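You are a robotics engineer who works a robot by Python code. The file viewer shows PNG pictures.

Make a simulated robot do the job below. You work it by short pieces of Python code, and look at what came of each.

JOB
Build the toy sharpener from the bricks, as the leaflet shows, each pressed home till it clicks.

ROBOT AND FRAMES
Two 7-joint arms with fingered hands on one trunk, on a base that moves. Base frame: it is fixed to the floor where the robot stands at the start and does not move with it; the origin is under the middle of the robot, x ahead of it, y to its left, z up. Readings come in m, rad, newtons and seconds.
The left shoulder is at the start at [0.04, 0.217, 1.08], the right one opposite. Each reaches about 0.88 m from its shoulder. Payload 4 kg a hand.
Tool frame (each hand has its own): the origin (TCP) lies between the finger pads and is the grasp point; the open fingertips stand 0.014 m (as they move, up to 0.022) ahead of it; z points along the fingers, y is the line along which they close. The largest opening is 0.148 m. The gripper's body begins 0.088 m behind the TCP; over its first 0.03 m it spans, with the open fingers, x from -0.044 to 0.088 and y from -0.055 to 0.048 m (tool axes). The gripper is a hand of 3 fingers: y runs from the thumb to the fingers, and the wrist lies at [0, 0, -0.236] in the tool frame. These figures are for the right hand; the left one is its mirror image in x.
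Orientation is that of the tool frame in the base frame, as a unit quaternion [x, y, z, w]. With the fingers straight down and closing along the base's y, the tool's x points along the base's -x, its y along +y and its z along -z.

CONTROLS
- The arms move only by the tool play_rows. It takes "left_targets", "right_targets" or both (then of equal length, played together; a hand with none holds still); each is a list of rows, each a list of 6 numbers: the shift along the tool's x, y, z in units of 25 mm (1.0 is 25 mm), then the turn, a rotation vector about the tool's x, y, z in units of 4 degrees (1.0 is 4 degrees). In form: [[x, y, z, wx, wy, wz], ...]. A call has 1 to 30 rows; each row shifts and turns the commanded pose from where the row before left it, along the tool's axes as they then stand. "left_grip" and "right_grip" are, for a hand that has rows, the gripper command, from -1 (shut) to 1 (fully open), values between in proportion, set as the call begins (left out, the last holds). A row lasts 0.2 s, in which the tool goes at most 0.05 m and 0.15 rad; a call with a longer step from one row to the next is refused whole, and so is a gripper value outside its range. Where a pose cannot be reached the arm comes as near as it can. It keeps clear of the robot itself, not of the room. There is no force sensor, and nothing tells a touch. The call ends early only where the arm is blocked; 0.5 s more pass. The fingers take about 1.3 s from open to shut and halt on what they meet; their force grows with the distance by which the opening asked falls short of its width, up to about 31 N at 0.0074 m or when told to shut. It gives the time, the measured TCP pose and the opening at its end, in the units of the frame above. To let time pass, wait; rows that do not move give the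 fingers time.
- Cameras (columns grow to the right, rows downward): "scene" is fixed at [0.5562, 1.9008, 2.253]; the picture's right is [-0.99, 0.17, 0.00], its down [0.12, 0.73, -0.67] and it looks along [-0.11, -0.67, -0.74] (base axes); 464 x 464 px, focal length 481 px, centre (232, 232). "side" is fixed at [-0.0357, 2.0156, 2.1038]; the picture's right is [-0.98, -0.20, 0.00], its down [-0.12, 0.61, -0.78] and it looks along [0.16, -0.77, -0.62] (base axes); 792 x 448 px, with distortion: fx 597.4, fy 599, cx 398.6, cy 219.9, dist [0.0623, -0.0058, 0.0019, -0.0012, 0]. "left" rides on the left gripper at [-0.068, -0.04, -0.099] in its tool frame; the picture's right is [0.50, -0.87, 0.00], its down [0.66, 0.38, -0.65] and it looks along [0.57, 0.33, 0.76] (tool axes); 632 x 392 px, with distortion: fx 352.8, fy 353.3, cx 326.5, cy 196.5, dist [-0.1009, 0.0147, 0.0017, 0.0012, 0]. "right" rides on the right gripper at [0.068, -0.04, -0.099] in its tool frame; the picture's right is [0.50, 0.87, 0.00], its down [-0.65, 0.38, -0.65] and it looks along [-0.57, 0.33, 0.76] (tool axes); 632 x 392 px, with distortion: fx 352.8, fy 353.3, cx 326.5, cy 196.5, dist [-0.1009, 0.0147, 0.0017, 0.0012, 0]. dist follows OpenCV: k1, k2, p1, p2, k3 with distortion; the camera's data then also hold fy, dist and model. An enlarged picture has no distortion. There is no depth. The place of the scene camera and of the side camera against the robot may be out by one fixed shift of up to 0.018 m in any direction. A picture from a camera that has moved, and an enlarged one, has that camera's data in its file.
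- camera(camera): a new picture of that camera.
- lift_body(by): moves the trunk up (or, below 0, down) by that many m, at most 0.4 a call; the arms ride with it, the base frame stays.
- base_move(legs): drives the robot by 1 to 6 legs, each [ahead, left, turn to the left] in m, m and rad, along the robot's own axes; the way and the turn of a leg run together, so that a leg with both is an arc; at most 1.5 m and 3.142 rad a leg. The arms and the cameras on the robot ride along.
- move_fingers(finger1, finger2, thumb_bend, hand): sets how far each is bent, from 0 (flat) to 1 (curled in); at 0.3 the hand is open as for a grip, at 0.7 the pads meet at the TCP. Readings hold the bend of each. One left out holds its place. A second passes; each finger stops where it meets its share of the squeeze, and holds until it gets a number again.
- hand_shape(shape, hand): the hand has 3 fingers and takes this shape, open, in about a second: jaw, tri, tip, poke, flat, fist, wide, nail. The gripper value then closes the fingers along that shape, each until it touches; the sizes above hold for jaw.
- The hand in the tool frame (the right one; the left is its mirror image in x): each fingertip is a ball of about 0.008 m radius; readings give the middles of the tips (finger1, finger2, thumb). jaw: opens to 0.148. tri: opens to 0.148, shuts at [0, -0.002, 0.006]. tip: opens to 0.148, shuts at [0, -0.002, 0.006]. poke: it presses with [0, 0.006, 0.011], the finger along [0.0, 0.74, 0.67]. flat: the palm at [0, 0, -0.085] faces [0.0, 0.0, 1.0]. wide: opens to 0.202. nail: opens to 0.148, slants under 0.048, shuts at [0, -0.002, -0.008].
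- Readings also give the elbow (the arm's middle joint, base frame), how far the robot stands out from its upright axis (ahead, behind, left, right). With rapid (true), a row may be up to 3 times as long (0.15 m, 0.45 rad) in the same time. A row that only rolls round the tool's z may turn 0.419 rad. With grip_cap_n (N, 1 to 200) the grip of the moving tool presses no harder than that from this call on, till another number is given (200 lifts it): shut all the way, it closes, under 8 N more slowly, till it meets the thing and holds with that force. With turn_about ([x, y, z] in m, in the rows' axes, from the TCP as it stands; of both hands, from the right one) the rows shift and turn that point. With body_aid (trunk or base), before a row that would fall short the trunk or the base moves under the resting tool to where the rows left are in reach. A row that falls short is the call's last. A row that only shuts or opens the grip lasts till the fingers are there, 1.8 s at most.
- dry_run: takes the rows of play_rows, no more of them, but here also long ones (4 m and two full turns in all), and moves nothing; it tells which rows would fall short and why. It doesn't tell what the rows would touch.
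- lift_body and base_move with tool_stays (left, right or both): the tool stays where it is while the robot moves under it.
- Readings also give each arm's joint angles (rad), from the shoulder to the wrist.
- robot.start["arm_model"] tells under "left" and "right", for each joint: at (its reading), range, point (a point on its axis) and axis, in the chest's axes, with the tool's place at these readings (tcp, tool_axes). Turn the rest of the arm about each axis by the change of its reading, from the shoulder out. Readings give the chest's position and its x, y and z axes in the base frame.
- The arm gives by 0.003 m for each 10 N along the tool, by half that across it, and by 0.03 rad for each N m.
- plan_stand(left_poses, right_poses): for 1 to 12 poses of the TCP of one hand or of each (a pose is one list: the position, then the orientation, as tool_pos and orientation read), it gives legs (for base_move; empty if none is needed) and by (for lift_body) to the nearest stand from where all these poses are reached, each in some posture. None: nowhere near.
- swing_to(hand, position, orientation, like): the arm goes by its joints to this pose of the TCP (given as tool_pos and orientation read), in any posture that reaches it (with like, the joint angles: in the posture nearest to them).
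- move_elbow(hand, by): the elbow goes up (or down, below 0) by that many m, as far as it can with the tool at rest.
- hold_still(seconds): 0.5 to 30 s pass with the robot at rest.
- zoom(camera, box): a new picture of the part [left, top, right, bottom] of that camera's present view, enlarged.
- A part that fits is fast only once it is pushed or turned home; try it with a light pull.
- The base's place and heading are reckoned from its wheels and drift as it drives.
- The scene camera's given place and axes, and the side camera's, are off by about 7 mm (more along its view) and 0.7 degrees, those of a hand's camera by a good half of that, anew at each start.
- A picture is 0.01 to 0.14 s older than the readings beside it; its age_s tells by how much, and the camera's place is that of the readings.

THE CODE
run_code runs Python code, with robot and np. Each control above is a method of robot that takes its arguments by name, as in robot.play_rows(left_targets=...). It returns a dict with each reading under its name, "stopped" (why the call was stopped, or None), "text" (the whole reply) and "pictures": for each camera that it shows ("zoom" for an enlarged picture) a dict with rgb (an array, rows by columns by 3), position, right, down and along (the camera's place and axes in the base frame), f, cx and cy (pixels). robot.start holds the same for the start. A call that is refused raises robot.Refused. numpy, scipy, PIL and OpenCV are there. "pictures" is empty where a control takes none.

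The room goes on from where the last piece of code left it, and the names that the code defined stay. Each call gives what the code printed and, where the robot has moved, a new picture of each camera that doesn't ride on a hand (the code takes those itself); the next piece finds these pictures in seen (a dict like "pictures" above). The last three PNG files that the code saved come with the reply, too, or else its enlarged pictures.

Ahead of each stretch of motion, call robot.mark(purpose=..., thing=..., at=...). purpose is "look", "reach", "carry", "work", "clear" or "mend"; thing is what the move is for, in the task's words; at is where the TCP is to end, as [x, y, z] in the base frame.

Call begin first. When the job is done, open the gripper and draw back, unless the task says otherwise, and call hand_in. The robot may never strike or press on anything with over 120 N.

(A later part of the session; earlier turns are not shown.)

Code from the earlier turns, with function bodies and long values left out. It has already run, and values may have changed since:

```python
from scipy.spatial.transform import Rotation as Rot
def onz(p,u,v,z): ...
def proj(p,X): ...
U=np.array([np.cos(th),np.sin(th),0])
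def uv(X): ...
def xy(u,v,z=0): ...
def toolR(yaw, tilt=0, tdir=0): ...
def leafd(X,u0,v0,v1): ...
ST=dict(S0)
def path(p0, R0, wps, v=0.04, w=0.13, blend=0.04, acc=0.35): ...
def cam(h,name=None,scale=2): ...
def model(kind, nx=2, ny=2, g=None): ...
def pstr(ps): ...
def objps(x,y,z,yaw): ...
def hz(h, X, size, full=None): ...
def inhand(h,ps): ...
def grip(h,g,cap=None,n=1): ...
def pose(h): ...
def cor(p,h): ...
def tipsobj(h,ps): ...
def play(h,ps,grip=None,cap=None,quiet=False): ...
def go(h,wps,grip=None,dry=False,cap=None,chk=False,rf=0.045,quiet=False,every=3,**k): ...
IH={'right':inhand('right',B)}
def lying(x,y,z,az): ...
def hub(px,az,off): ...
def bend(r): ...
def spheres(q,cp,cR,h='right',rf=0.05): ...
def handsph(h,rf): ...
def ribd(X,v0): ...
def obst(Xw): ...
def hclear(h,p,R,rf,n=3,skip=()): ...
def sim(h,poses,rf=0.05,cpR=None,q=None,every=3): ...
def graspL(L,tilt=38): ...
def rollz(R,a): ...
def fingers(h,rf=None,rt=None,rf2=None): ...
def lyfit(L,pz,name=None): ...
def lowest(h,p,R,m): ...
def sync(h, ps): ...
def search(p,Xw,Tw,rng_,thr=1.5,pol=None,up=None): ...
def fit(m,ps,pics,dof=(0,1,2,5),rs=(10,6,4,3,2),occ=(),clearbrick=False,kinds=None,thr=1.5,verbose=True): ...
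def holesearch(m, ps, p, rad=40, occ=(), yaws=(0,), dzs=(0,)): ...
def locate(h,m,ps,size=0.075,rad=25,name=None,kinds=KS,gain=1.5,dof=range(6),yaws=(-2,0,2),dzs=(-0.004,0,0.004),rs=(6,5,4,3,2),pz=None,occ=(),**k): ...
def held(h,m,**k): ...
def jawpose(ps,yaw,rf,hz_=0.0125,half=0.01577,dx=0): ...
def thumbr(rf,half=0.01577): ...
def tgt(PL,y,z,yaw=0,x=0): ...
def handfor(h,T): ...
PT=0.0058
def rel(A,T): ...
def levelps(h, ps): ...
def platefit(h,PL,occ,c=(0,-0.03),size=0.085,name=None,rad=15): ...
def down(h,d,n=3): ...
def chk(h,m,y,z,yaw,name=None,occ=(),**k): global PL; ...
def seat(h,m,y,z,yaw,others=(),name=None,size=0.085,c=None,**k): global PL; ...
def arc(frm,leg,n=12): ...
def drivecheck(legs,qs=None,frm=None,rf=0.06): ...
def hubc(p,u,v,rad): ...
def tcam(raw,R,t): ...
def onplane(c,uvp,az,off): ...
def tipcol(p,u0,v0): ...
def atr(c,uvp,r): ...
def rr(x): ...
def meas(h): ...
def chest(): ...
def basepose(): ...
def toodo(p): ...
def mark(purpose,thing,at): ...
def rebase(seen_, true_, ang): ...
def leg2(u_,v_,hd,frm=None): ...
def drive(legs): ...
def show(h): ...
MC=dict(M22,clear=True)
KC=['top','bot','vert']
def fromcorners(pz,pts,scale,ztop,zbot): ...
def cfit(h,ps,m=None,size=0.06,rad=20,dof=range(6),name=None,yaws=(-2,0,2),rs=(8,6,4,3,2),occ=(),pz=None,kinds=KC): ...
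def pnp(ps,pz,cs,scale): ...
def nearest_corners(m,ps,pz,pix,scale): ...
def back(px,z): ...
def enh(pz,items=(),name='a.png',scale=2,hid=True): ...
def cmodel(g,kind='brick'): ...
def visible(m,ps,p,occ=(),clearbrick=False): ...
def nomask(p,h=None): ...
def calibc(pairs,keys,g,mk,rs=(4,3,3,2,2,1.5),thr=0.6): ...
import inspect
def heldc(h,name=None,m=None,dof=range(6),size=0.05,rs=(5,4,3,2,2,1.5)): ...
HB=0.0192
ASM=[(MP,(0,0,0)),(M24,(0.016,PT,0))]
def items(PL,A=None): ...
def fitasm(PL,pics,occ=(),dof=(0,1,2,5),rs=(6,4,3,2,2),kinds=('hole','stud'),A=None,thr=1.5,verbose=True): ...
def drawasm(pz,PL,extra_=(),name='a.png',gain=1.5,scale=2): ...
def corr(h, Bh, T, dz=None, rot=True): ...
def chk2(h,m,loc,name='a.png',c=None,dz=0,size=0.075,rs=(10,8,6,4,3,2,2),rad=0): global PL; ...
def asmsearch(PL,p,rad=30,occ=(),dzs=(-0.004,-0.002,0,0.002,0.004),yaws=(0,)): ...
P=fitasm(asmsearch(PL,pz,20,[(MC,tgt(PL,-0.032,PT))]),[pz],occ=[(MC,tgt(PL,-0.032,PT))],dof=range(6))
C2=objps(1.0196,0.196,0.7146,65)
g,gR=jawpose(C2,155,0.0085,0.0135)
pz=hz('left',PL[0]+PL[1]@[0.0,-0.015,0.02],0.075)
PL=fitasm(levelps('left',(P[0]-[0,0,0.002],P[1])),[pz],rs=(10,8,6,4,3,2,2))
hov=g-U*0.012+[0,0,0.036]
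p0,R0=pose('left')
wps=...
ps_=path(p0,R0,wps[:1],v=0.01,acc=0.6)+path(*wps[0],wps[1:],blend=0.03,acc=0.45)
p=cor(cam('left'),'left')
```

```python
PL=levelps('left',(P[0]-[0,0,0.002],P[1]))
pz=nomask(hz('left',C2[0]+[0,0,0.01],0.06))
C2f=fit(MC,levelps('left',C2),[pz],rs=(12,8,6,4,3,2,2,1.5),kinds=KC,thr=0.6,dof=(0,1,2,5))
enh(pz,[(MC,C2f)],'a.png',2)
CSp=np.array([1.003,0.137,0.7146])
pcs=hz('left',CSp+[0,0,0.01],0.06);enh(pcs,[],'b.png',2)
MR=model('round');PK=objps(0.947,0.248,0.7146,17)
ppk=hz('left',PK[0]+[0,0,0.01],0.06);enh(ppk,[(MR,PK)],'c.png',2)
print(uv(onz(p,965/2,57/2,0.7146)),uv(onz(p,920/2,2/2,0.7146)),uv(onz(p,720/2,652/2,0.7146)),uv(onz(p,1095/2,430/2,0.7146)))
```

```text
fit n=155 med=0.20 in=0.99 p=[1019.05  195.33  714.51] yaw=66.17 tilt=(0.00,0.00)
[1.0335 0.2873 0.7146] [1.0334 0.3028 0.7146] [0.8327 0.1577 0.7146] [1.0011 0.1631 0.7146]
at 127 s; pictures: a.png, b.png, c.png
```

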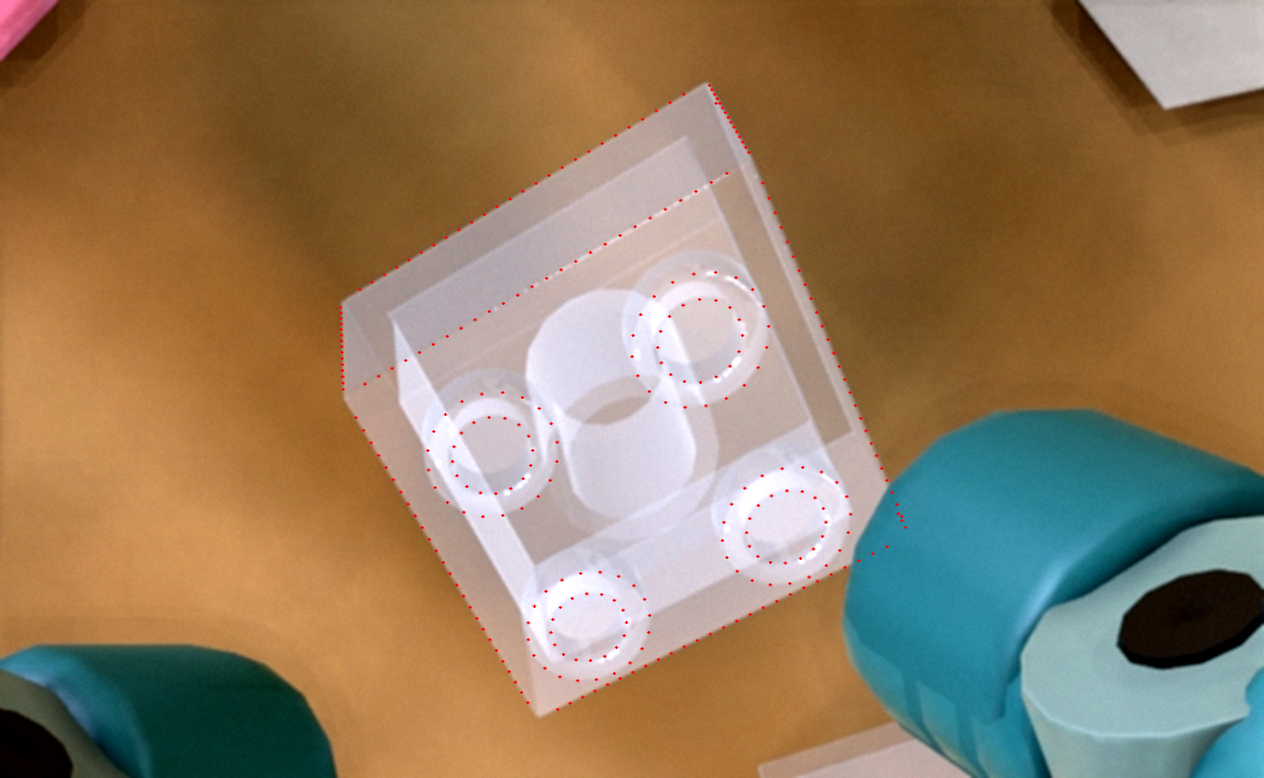

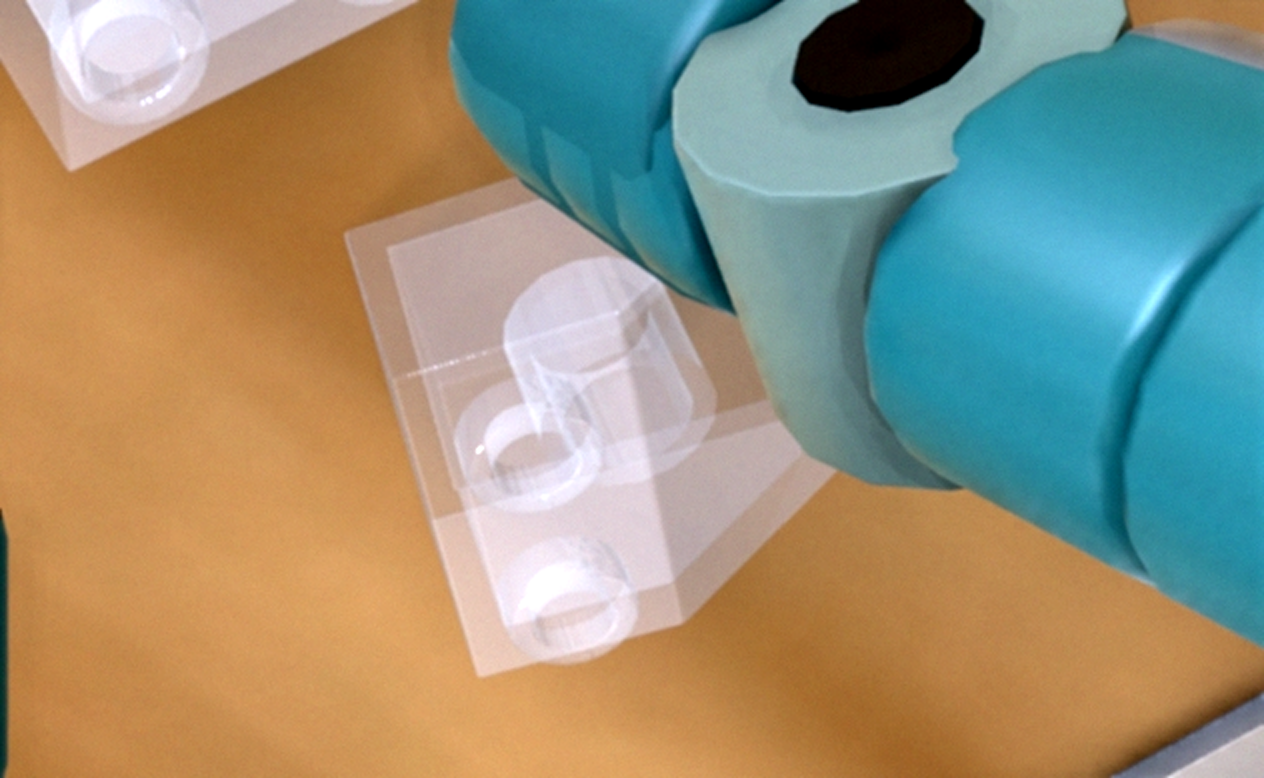

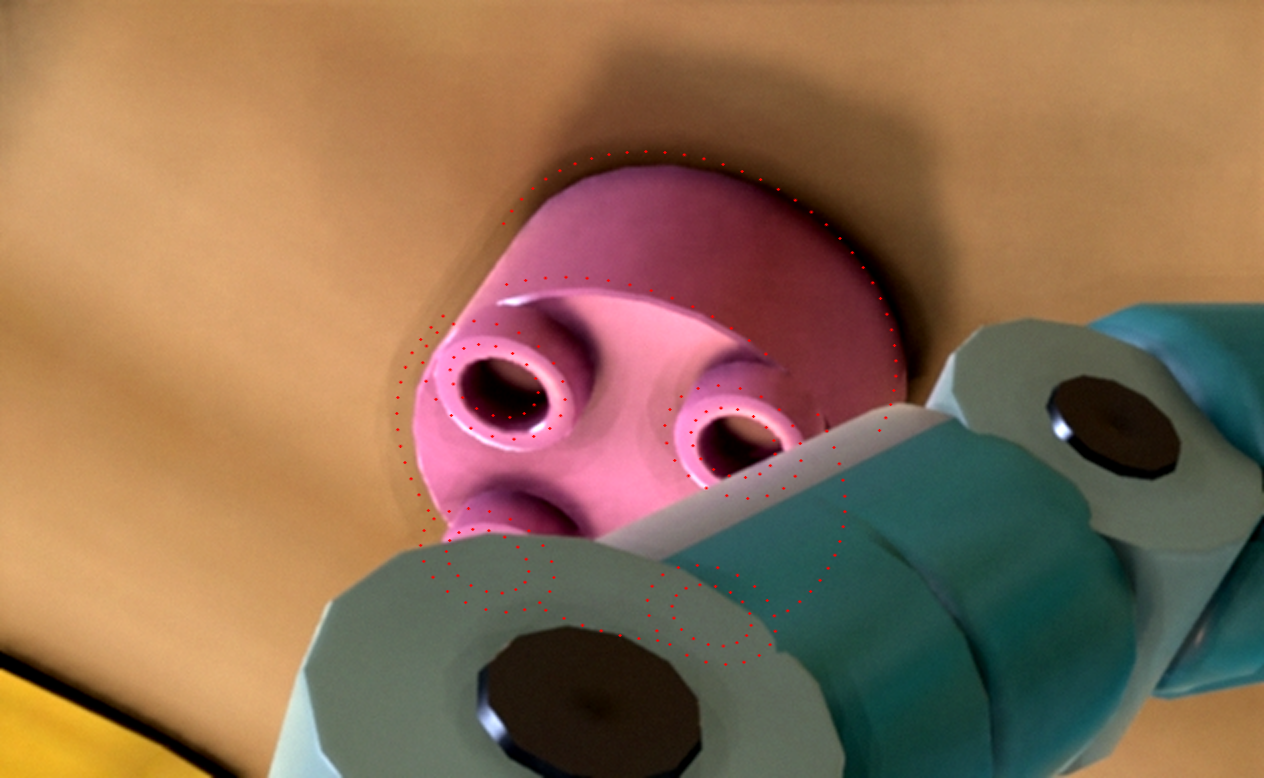

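```python
PKp=ppk;PCS=pcs
def grasppose(ps,yaw,yo=-0.0162,hz_=0.013):
    R=toolR(yaw);return ps[0]-R[:,1]*yo+[0,0,hz_+0.006],R
g,gR=grasppose(C2f,66.17+90)
mark('reach','second clear 2x2 brick',g)
p0,R0=pose('left')
go('left',[(g+[0,0,0.022],gR),(g,gR)],v=0.012,blend=0.006)
IH['left']=inhand('left',C2f)
ps=heldc('left','a.png',dof=(0,1,2,5),rs=(12,8,6,4,3,2,2,1.5))
```

```text
left uv [0.976 0.309 0.735] yaw 156.1 meas-cmd [-0.6  0.   1.6] [ 0.1   0.06 -0.07] w 0.0339 q [ 1.39  0.56 -1.58  1.23 -2.2   1.7  -0.05] elb [0.75 0.48 1.02] t 128.7
fit n=120 med=0.31 in=0.85  in hand p=[  1.18 -15.33  19.44] yaw=-178.83 tilt=(0.00,0.00) [[-19.5, 9.2, 13.4], [-20.3, -8.6, 13.2], [27.6, 1.7, 13.2]]
at 129 s; pictures: scene, side, a.png
```

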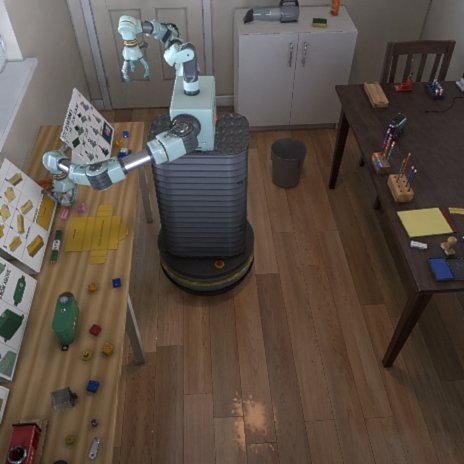

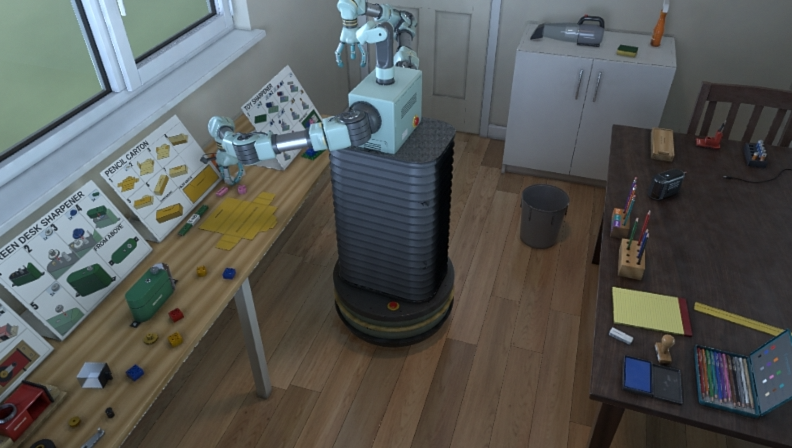

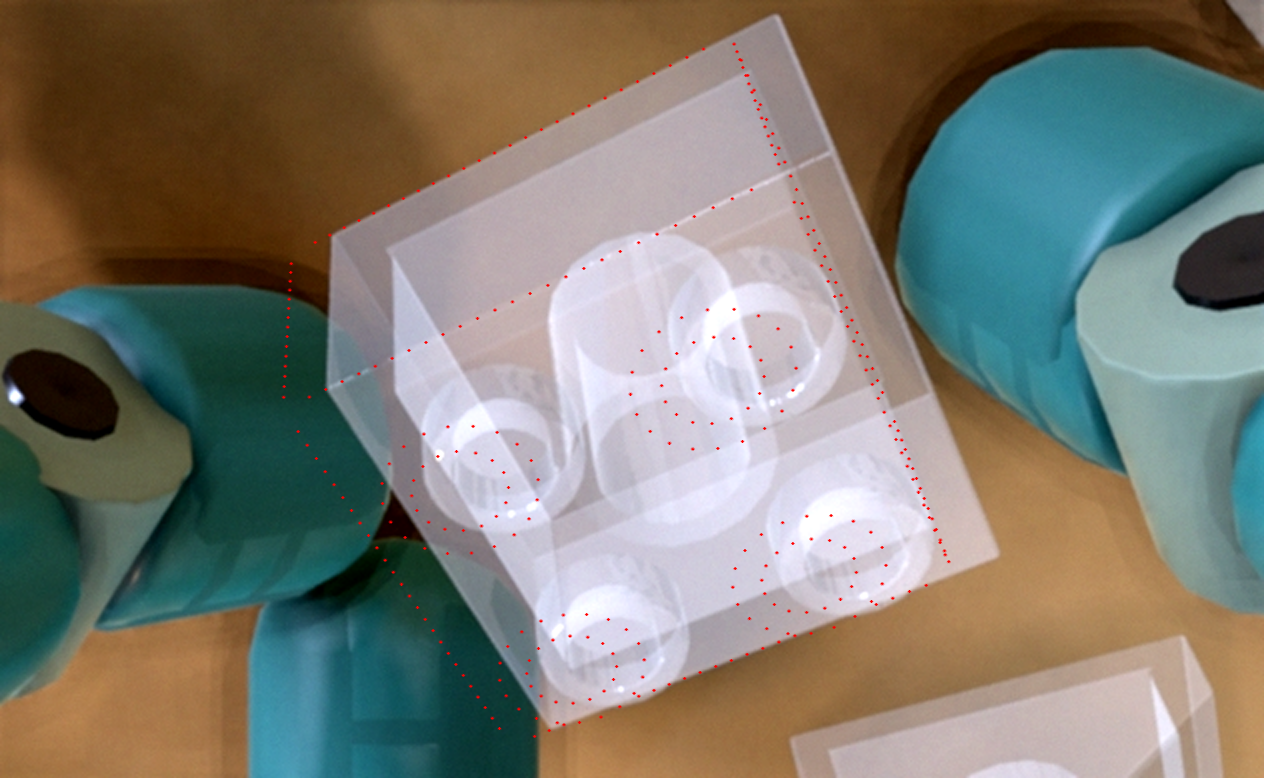

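```python
def clearfit(pz,ps,dof=(0,1,2,5),m=None,occ=(),span=0.004,step=0.002,rs=(5,4,3,2,2,1.5)):
    # several starts, keep the best
    m=m or MC;best=None
    for dx in np.arange(-span,span+1e-6,step):
        for dy in np.arange(-span,span+1e-6,step):
            try: q=fit(m,(ps[0]+ps[1]@[dx,dy,0],ps[1]),[pz],rs=(8,5,3),kinds=KC,thr=0.8,dof=(0,1,5),verbose=False,occ=occ)
            except Exception: continue
            sc=sum(((w>0.6)&(np.abs(((proj(p_,q[0]+X@q[1].T)-qq)*n).sum(1))<1.0)).sum() for p_,X,qq,n,w,_ in fit.dat)
            if best is None or sc>best[0]: best=(sc,q)
    return fit(m,best[1],[pz],rs=rs,kinds=KC,thr=0.6,dof=dof,occ=occ)
ps=clearfit(heldc.pz,C2f);print(pstr(inhand('left',ps)),tipsobj('left',ps).tolist())
enh(heldc.pz,[(MC,ps)],'b.png',2)
fingers('left',None,thumbr(0.0085)-0.0047)
grip('left',-1,12)
IH['left']=(np.array([inhand('left',ps)[0][0],-0.0143,0.0194]),inhand('left',ps)[1])
ps=heldc('left','a.png',rs=(8,6,4,3,2,2,1.5))
```

```text
fit n=192 med=0.39 in=0.85 p=[1020.67  193.47  714.35] yaw=65.11 tilt=(0.00,0.00)
p=[  1.05 -18.43  19.15] yaw=-178.94 tilt=(0.00,0.00) [[-22.6, 9.0, 13.2], [-23.4, -8.8, 13.0], [24.5, 1.5, 13.0]]
t 130.0 w 0.0279 [0.68, 0.69, 0.56] [[-9.0, 6.5, 5.9], [7.9, 7.8, 6.6], [-0.6, -36.1, 5.6]] []
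t 130.3 w 0.0296 [0.68, 0.69, 0.55] [[-0.009, 0.0065, 0.0059], [0.0079, 0.0078, 0.0066], [0.0002, -0.0371, 0.006]] []
fit n=173 med=0.26 in=0.84  in hand p=[  1.1  -14.56  19.2 ] yaw=-177.94 tilt=(-0.41,-0.72) [[-21.6, 9.2, 13.1], [-22.3, -7.7, 12.3], [22.3, 1.6, 13.5]]
at 130 s; pictures: scene, side, b.png, a.png
```

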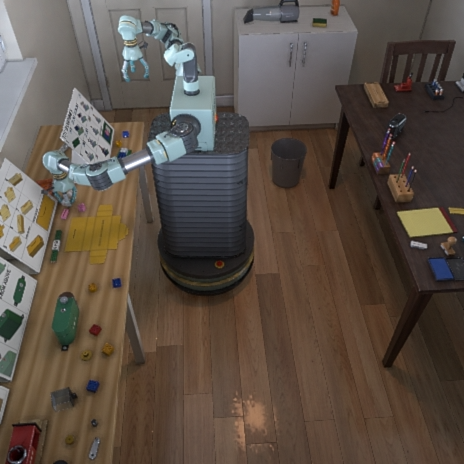

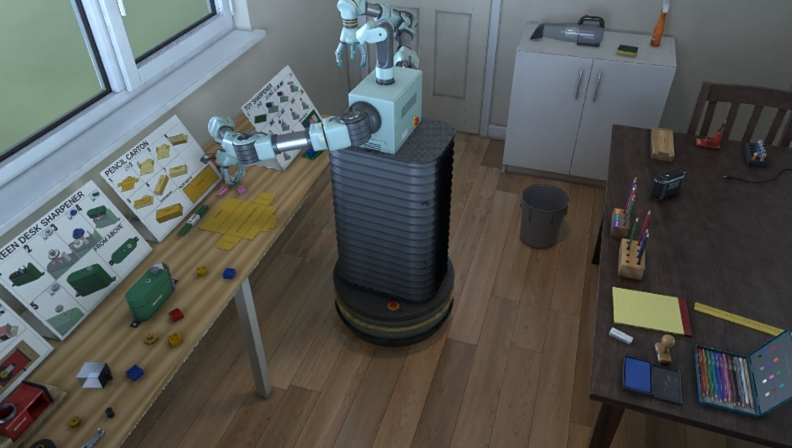

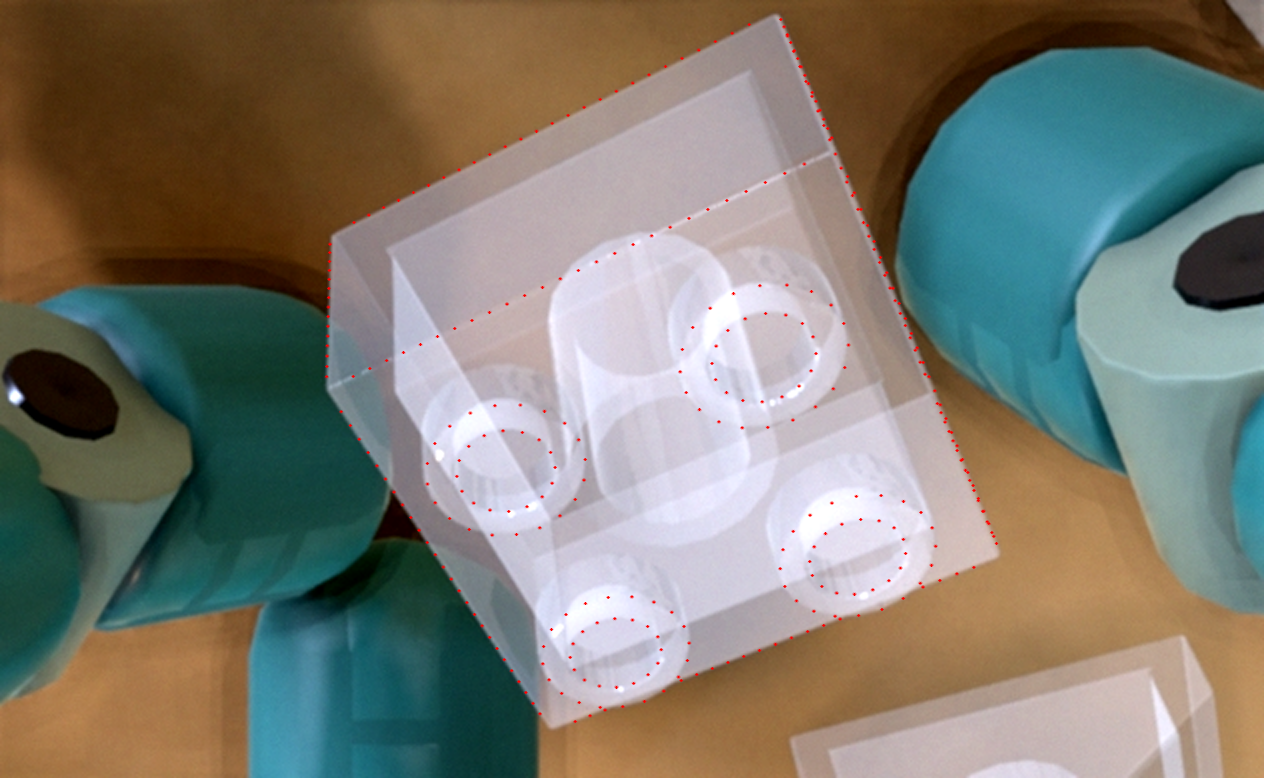

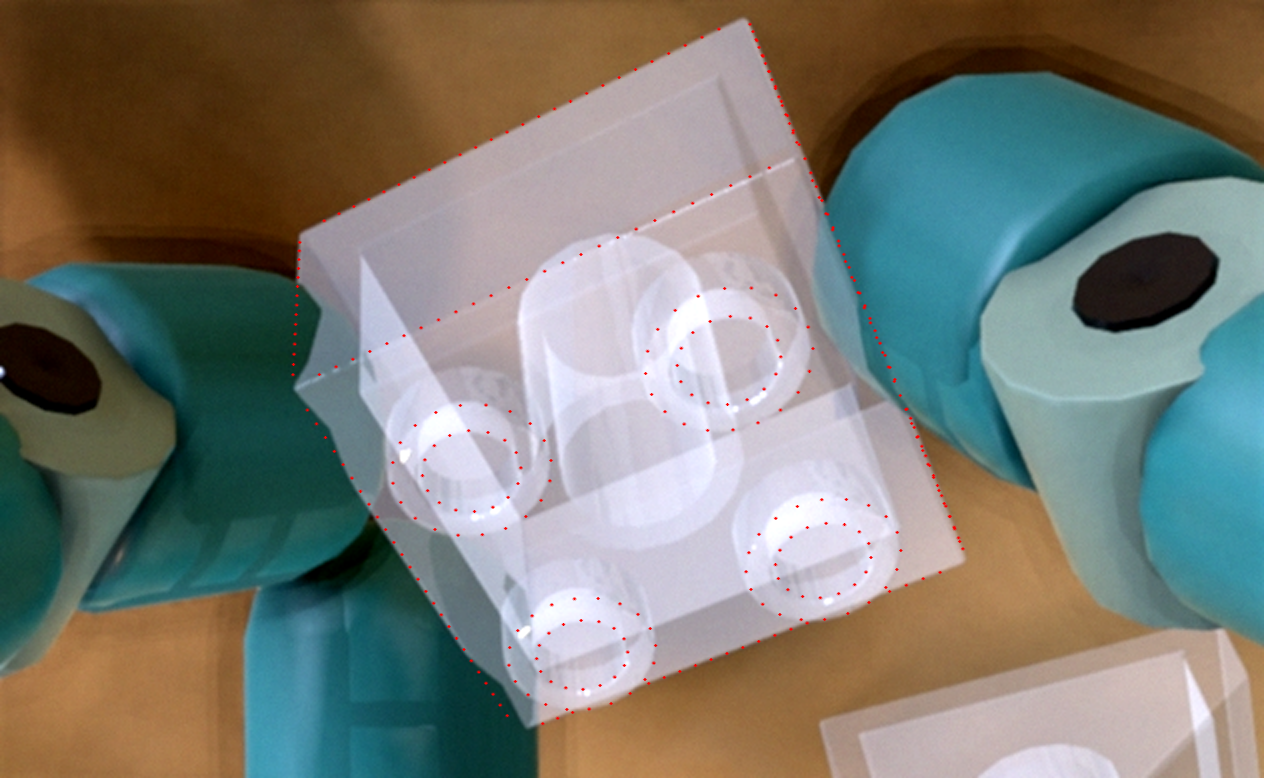

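```python
IH['left']=inhand('left',ps)
T=tgt(PL,-0.032,PT+HB);hp,hR=handfor('left',T)
mark('carry','second clear 2x2 brick',hp+[0,0,0.004])
p0,R0=pose('left')
play('left',[(p0+[0,0,0.003],R0),(p0+[0,0,0.009]-U*0.001,R0)])
print(ST['left_bend'],ST['left_fingertips'])
ps=heldc('left','a.png')
```

```text
left uv [0.973 0.309 0.743] yaw 156.1 meas-cmd [-2.2 -0.3  0.5] [ 0.1   0.06 -0.07] w 0.0296 q [ 1.4   0.56 -1.58  1.26 -2.2   1.71 -0.04] elb [0.75 0.48 1.02] t 131.1
[0.7, 0.7, 0.55] [[-0.0065, 0.0049, 0.0044], [0.0046, 0.0058, 0.0049], [0.0002, -0.0371, 0.006]]
fit n=149 med=0.25 in=0.89  in hand p=[  0.07 -15.29  18.81] yaw=-176.89 tilt=(0.20,0.09) [[-20.5, 5.5, 14.4], [-20.8, -5.6, 14.0], [21.8, 1.1, 12.8]]
at 131 s; pictures: scene, side, a.png
```

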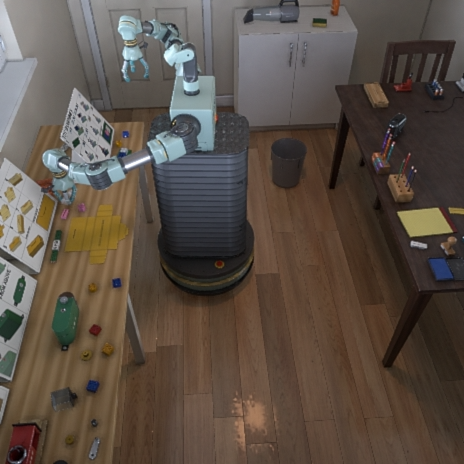

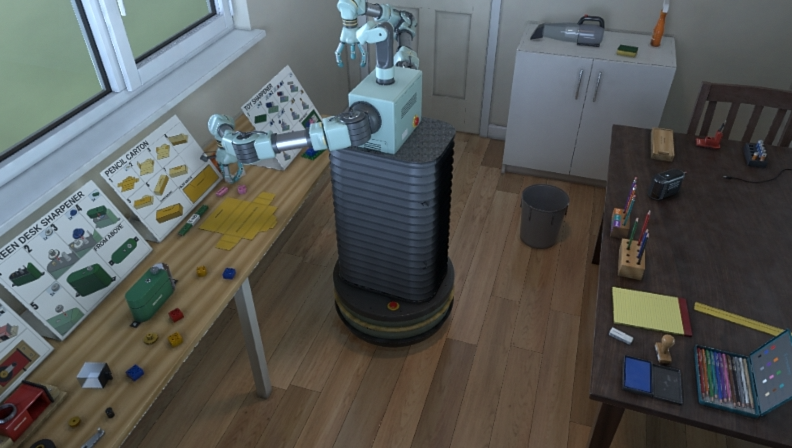

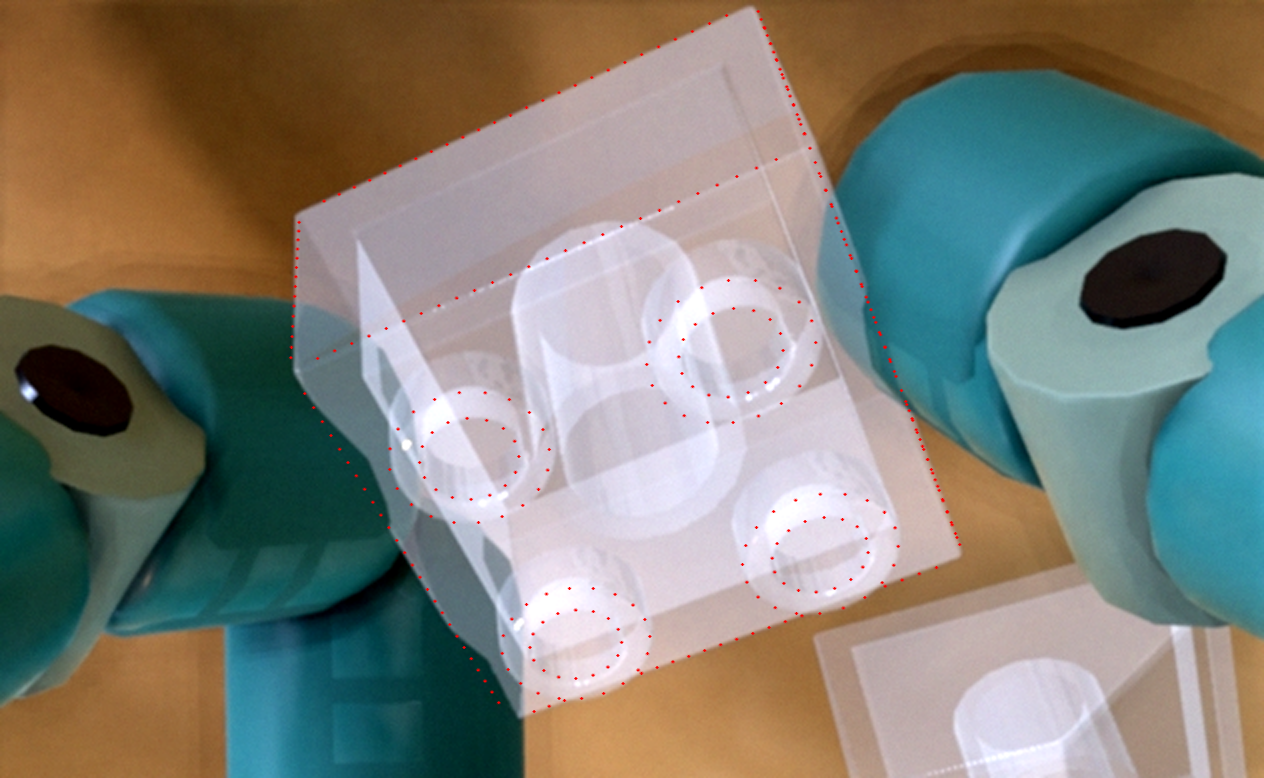

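```python
PCS2=hz('left',CSp+[0,0,0.01],0.055);enh(PCS2,[],'b.png',2)
IH['left']=inhand('left',ps)
T=tgt(PL,-0.032,PT+HB);hp,hR=handfor('left',T)
p0,R0=pose('left')
wps=[(p0+[0,0,0.04]-U*0.01,R0),(xy(0.88,0.30,0.80),R0),(xy(0.76,0.20,0.81),hR),(hp+[0,0,0.045],hR),(hp+[0,0,0.014],hR)]
go('left',wps,chk=True,rf=(0.0085,0.036),every=100)
Bh=chk2('left',MC,(-0.032,PT+HB,0),c=[0,-0.01,0.025],size=0.085,rad=25)
```

```text
0 [0.971 0.309 0.755] [ 1.42  0.56 -1.59  1.26 -2.19  1.73 -0.05] 0.0 [0.76 0.48 1.03] [(0.026, 'table', 'Ftip'), (0.033, 'leaf2', 'Ttip'), (0.095, 'leaf', 'fore')]
15 [ 0.74  -0.044  0.772] [ 1.35 -0.12 -1.55  1.56 -2.43  1.97  0.99] 0.0 [0.76 0.24 1.  ] [(0.043, 'table', 'Ttip'), (0.059, 'leaf', 'Tknuck'), (0.099, 'rib', 'cam')]
worst (0.033, 'leaf2', 'Ttip', 0)
left uv [ 0.738 -0.044  0.772] yaw 166.5 meas-cmd [-2.1 -0.3  0.9] [-0.04  0.14 -0.15] w 0.0294 q [ 1.35 -0.12 -1.54  1.58 -2.44  1.98  1.  ] elb [0.77 0.24 1.  ] t 134.9
fit n=174 med=0.35 in=0.91  in hand p=[  0.07 -14.81  18.71] yaw=-177.12 tilt=(1.66,-0.36) [[-20.4, 5.8, 14.1], [-20.4, -5.0, 12.8], [21.4, 1.9, 13.5]]
asm n=[(0, 201), (1, 144)] med=0.36 in=0.92 p=[758.55 -96.91 715.22] yaw=72.92 tilt=(-0.14,-0.04)
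off [-3.32 -0.27 12.74] mm, turn [1.36 0.66 0.89] deg meas-cmd [-2.1 -0.3  0.9]
at 135 s; pictures: scene, side, b.png, a.png
```

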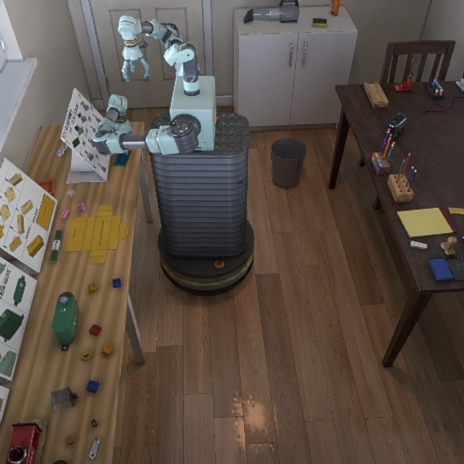

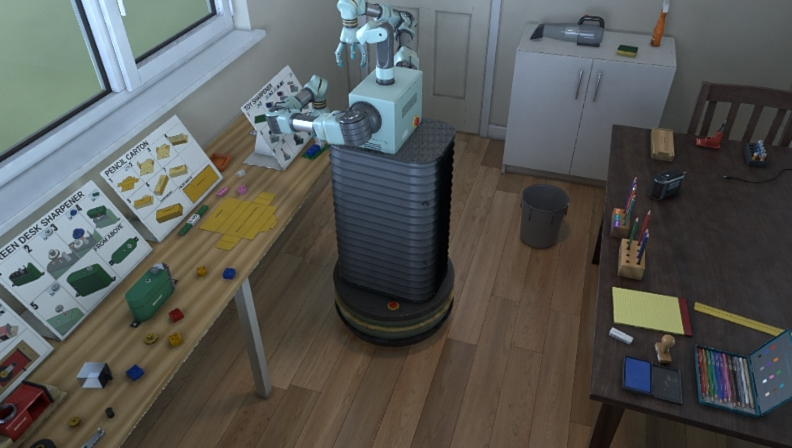

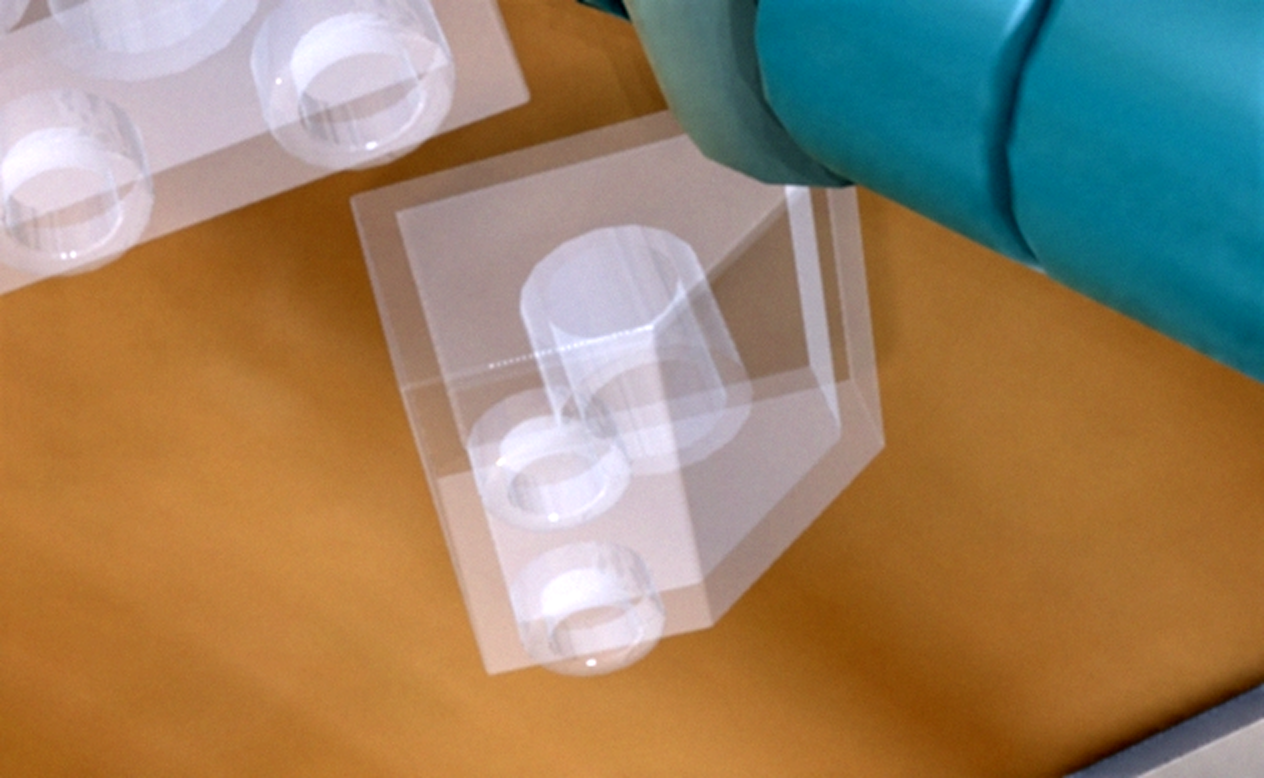

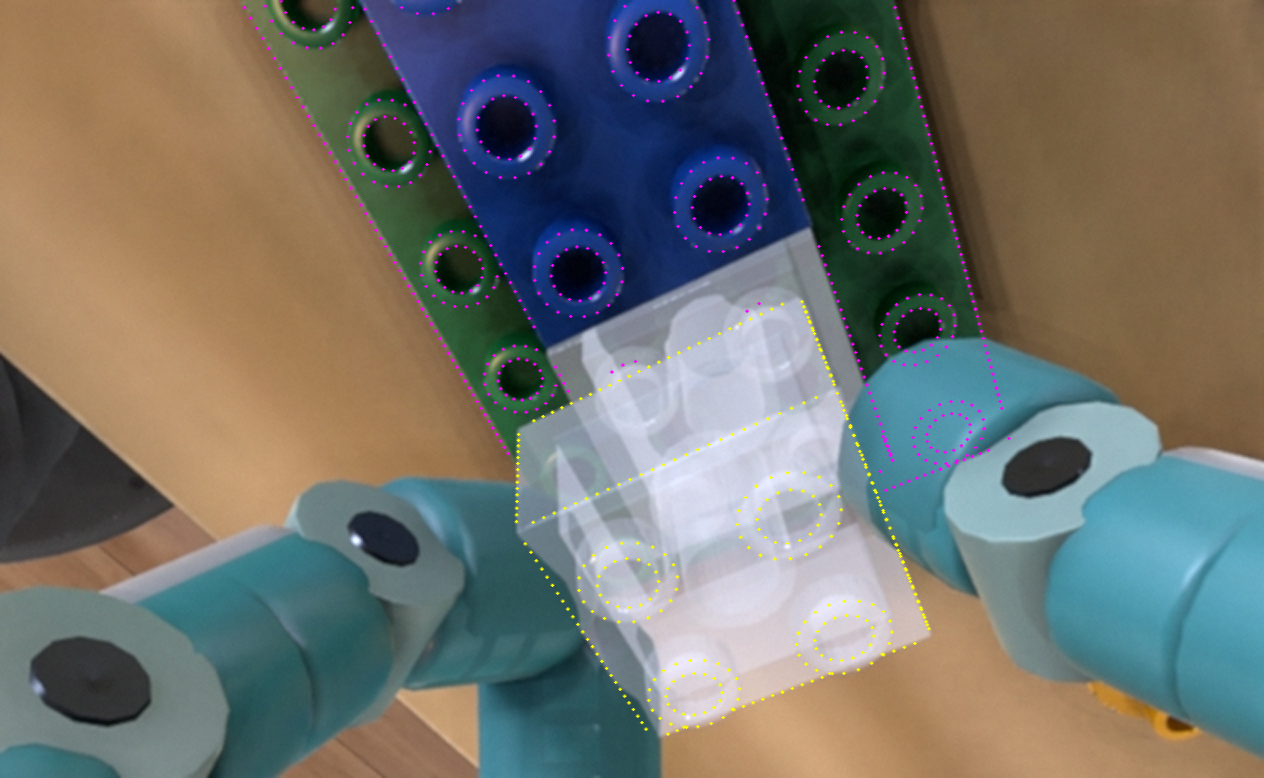

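```python
tp,tR=PCS2['tool'];IH0=(tR.T@(ps[0]-tp),tR.T@ps[1]);print(pstr(IH0))
def ihps(h,ih=None):
    ih=ih or IH[h];tp,tR=pose(h);return tp+tR@ih[0],tR@ih[1]
enh(heldc.pz,[(MC,ihps('left',IH0)),(MC,Bh,(0,0,255))],'a.png',2)
print(rel(ihps('left',IH0),tgt(PL,-0.032,PT+HB)))
```

```text
p=[  0.07 -15.29  18.81] yaw=-176.89 tilt=(0.20,0.09)
off [-2.84 -0.24 12.64] mm, turn [-0.07  0.12  0.65] deg
at 135 s; pictures: a.png
```

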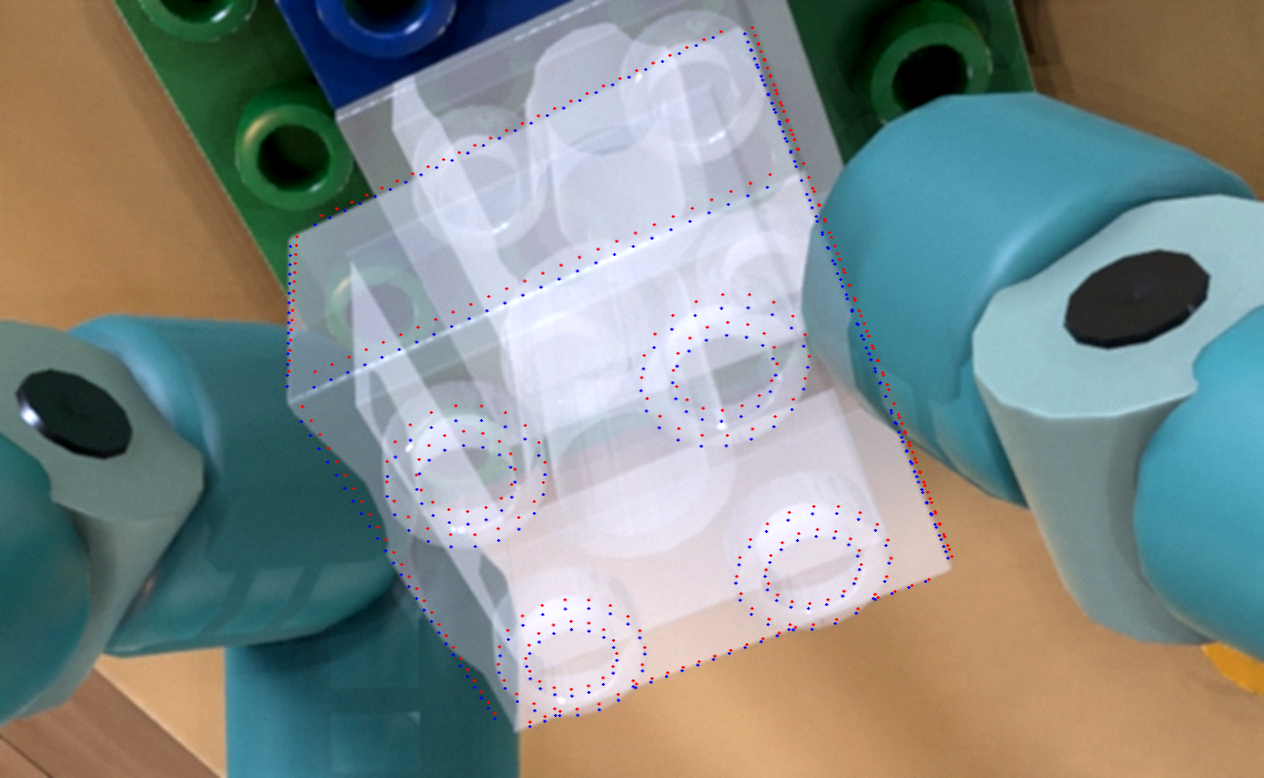

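```python
loc=(-0.032,PT+HB,0)
Bm=(Bh[0]*0.7+ihps('left',IH0)[0]*0.3,Rot.from_matrix([Bh[1],ihps('left',IH0)[1]]).mean().as_matrix())
a=corr('left',Bm,tgt(PL,-0.032,PT+HB+0.009));b=corr('left',Bm,tgt(PL,-0.032,PT+HB+0.0055));c=corr('left',Bm,tgt(PL,-0.032,PT+HB+0.0046))
play('left',[a,b,c])
Bh=chk2('left',MC,loc,c=[0,-0.012,0.025],size=0.08,rad=15)
enh(heldc.pz,[(MC,tgt(PL,-0.032,PT+HB+0.0046)),(MC,Bh,(0,0,255))],'b.png',2)
```

```text
left uv [ 0.741 -0.043  0.765] yaw 165.9 meas-cmd [-2.4  1.   1.7] [ 0.15 -0.1  -0.04] w 0.0294 q [ 1.34 -0.11 -1.55  1.59 -2.45  1.96  1.  ] elb [0.76 0.24 0.99] t 135.8
fit n=178 med=0.26 in=0.96  in hand p=[  0.16 -14.71  18.74] yaw=-177.32 tilt=(1.61,-0.46) [[-20.3, 5.9, 14.1], [-20.2, -7.0, 12.6], [21.5, 2.0, 13.6]]
asm n=[(0, 181), (1, 162)] med=0.39 in=0.93 p=[758.83 -98.14 714.85] yaw=72.68 tilt=(0.10,0.15)
off [-0.83  0.86  4.83] mm, turn [0.9  0.18 0.56] deg meas-cmd [-2.4  1.   1.7]
at 136 s; pictures: scene, side, a.png, b.png
```

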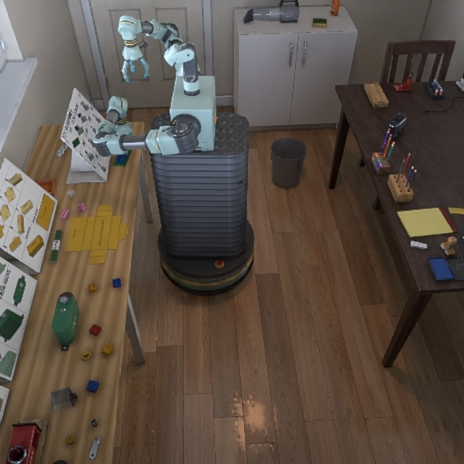

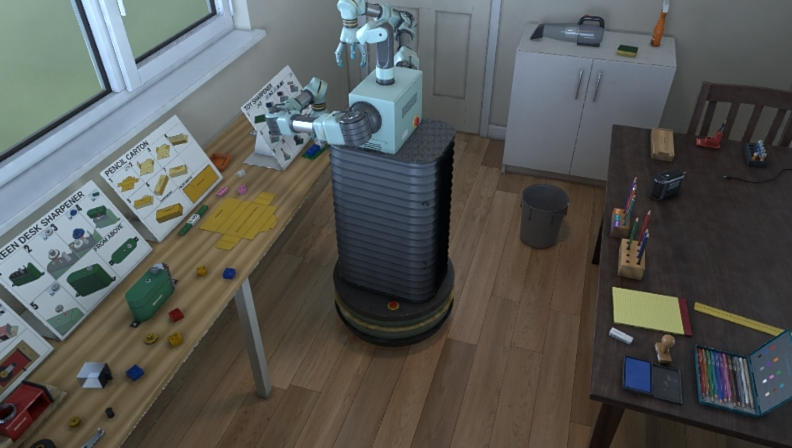

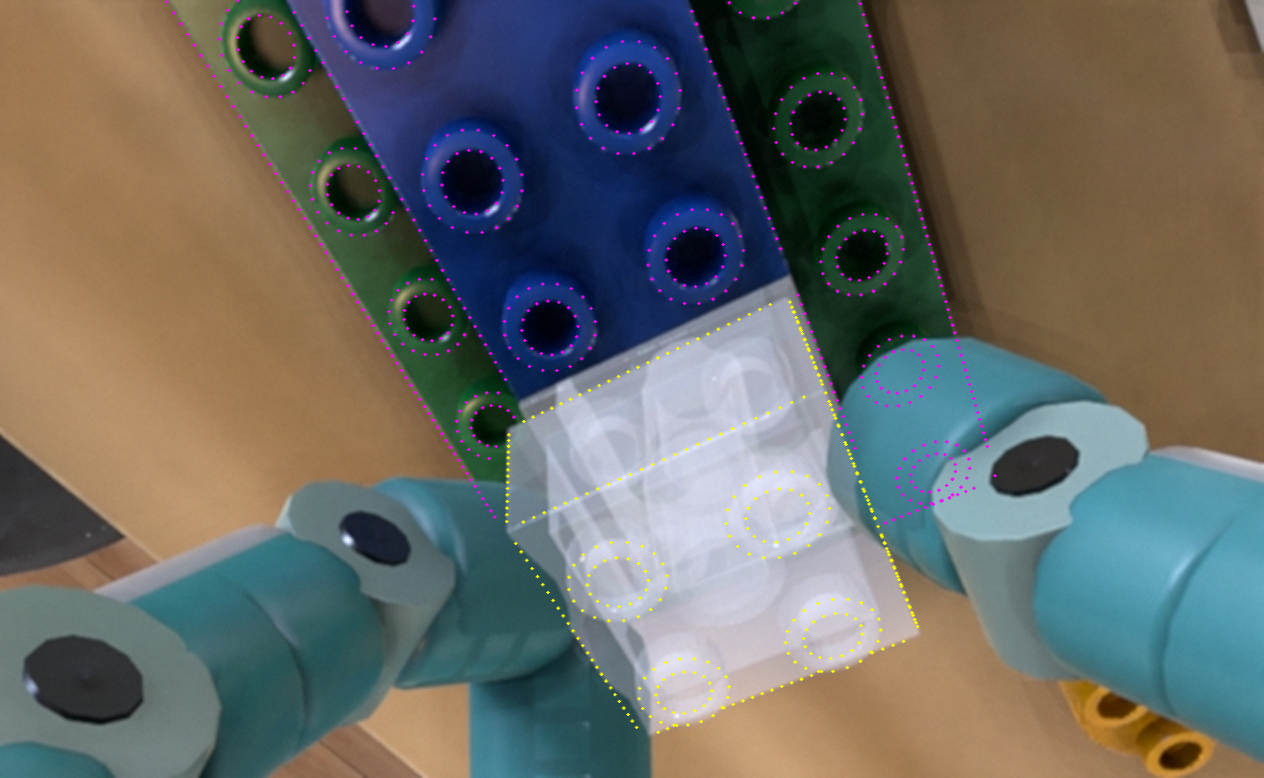

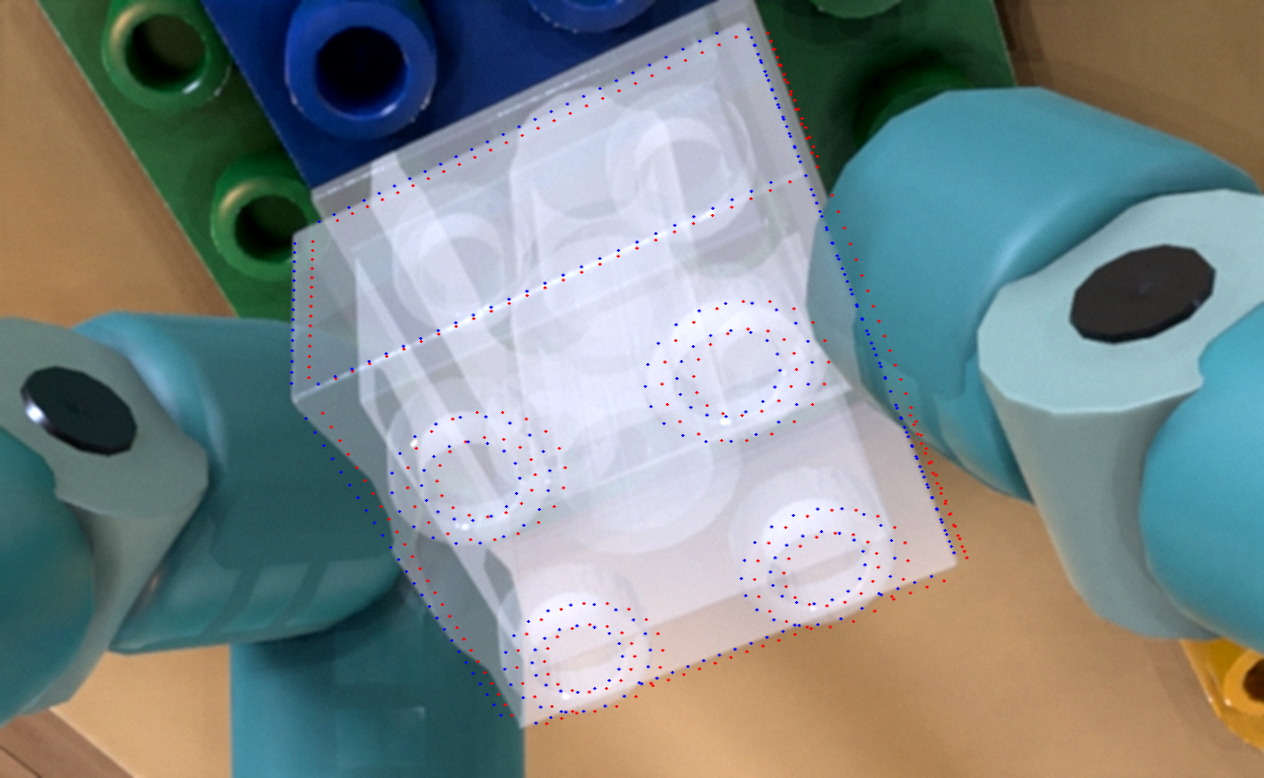

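```python
a=corr('left',Bh,tgt(PL,-0.032,PT+HB+0.0047));b=corr('left',Bh,tgt(PL,-0.032,PT+HB+0.0028))
play('left',[a,b])
Bh=chk2('left',MC,loc,c=[0,-0.012,0.025],size=0.08,rad=10)
```

```text
left uv [ 0.742 -0.044  0.763] yaw 165.4 meas-cmd [-1.9  0.5  1.2] [0.03 0.01 0.03] w 0.0295 q [ 1.33 -0.1  -1.54  1.59 -2.45  1.94  0.99] elb [0.77 0.25 0.99] t 136.5
fit n=176 med=0.30 in=0.95  in hand p=[  0.15 -14.56  18.47] yaw=-177.40 tilt=(1.81,-0.55) [[-20.6, 6.0, 13.5], [-20.1, -7.0, 12.3], [21.6, 1.9, 13.4]]
asm n=[(0, 183), (1, 159)] med=0.37 in=0.93 p=[759.09 -97.79 714.4 ] yaw=72.89 tilt=(-0.01,0.03)
off [-0.37 -0.32  3.6 ] mm, turn [ 0.06  0.18 -0.12] deg meas-cmd [-1.9  0.5  1.2]
at 136 s; pictures: scene, side, a.png
```

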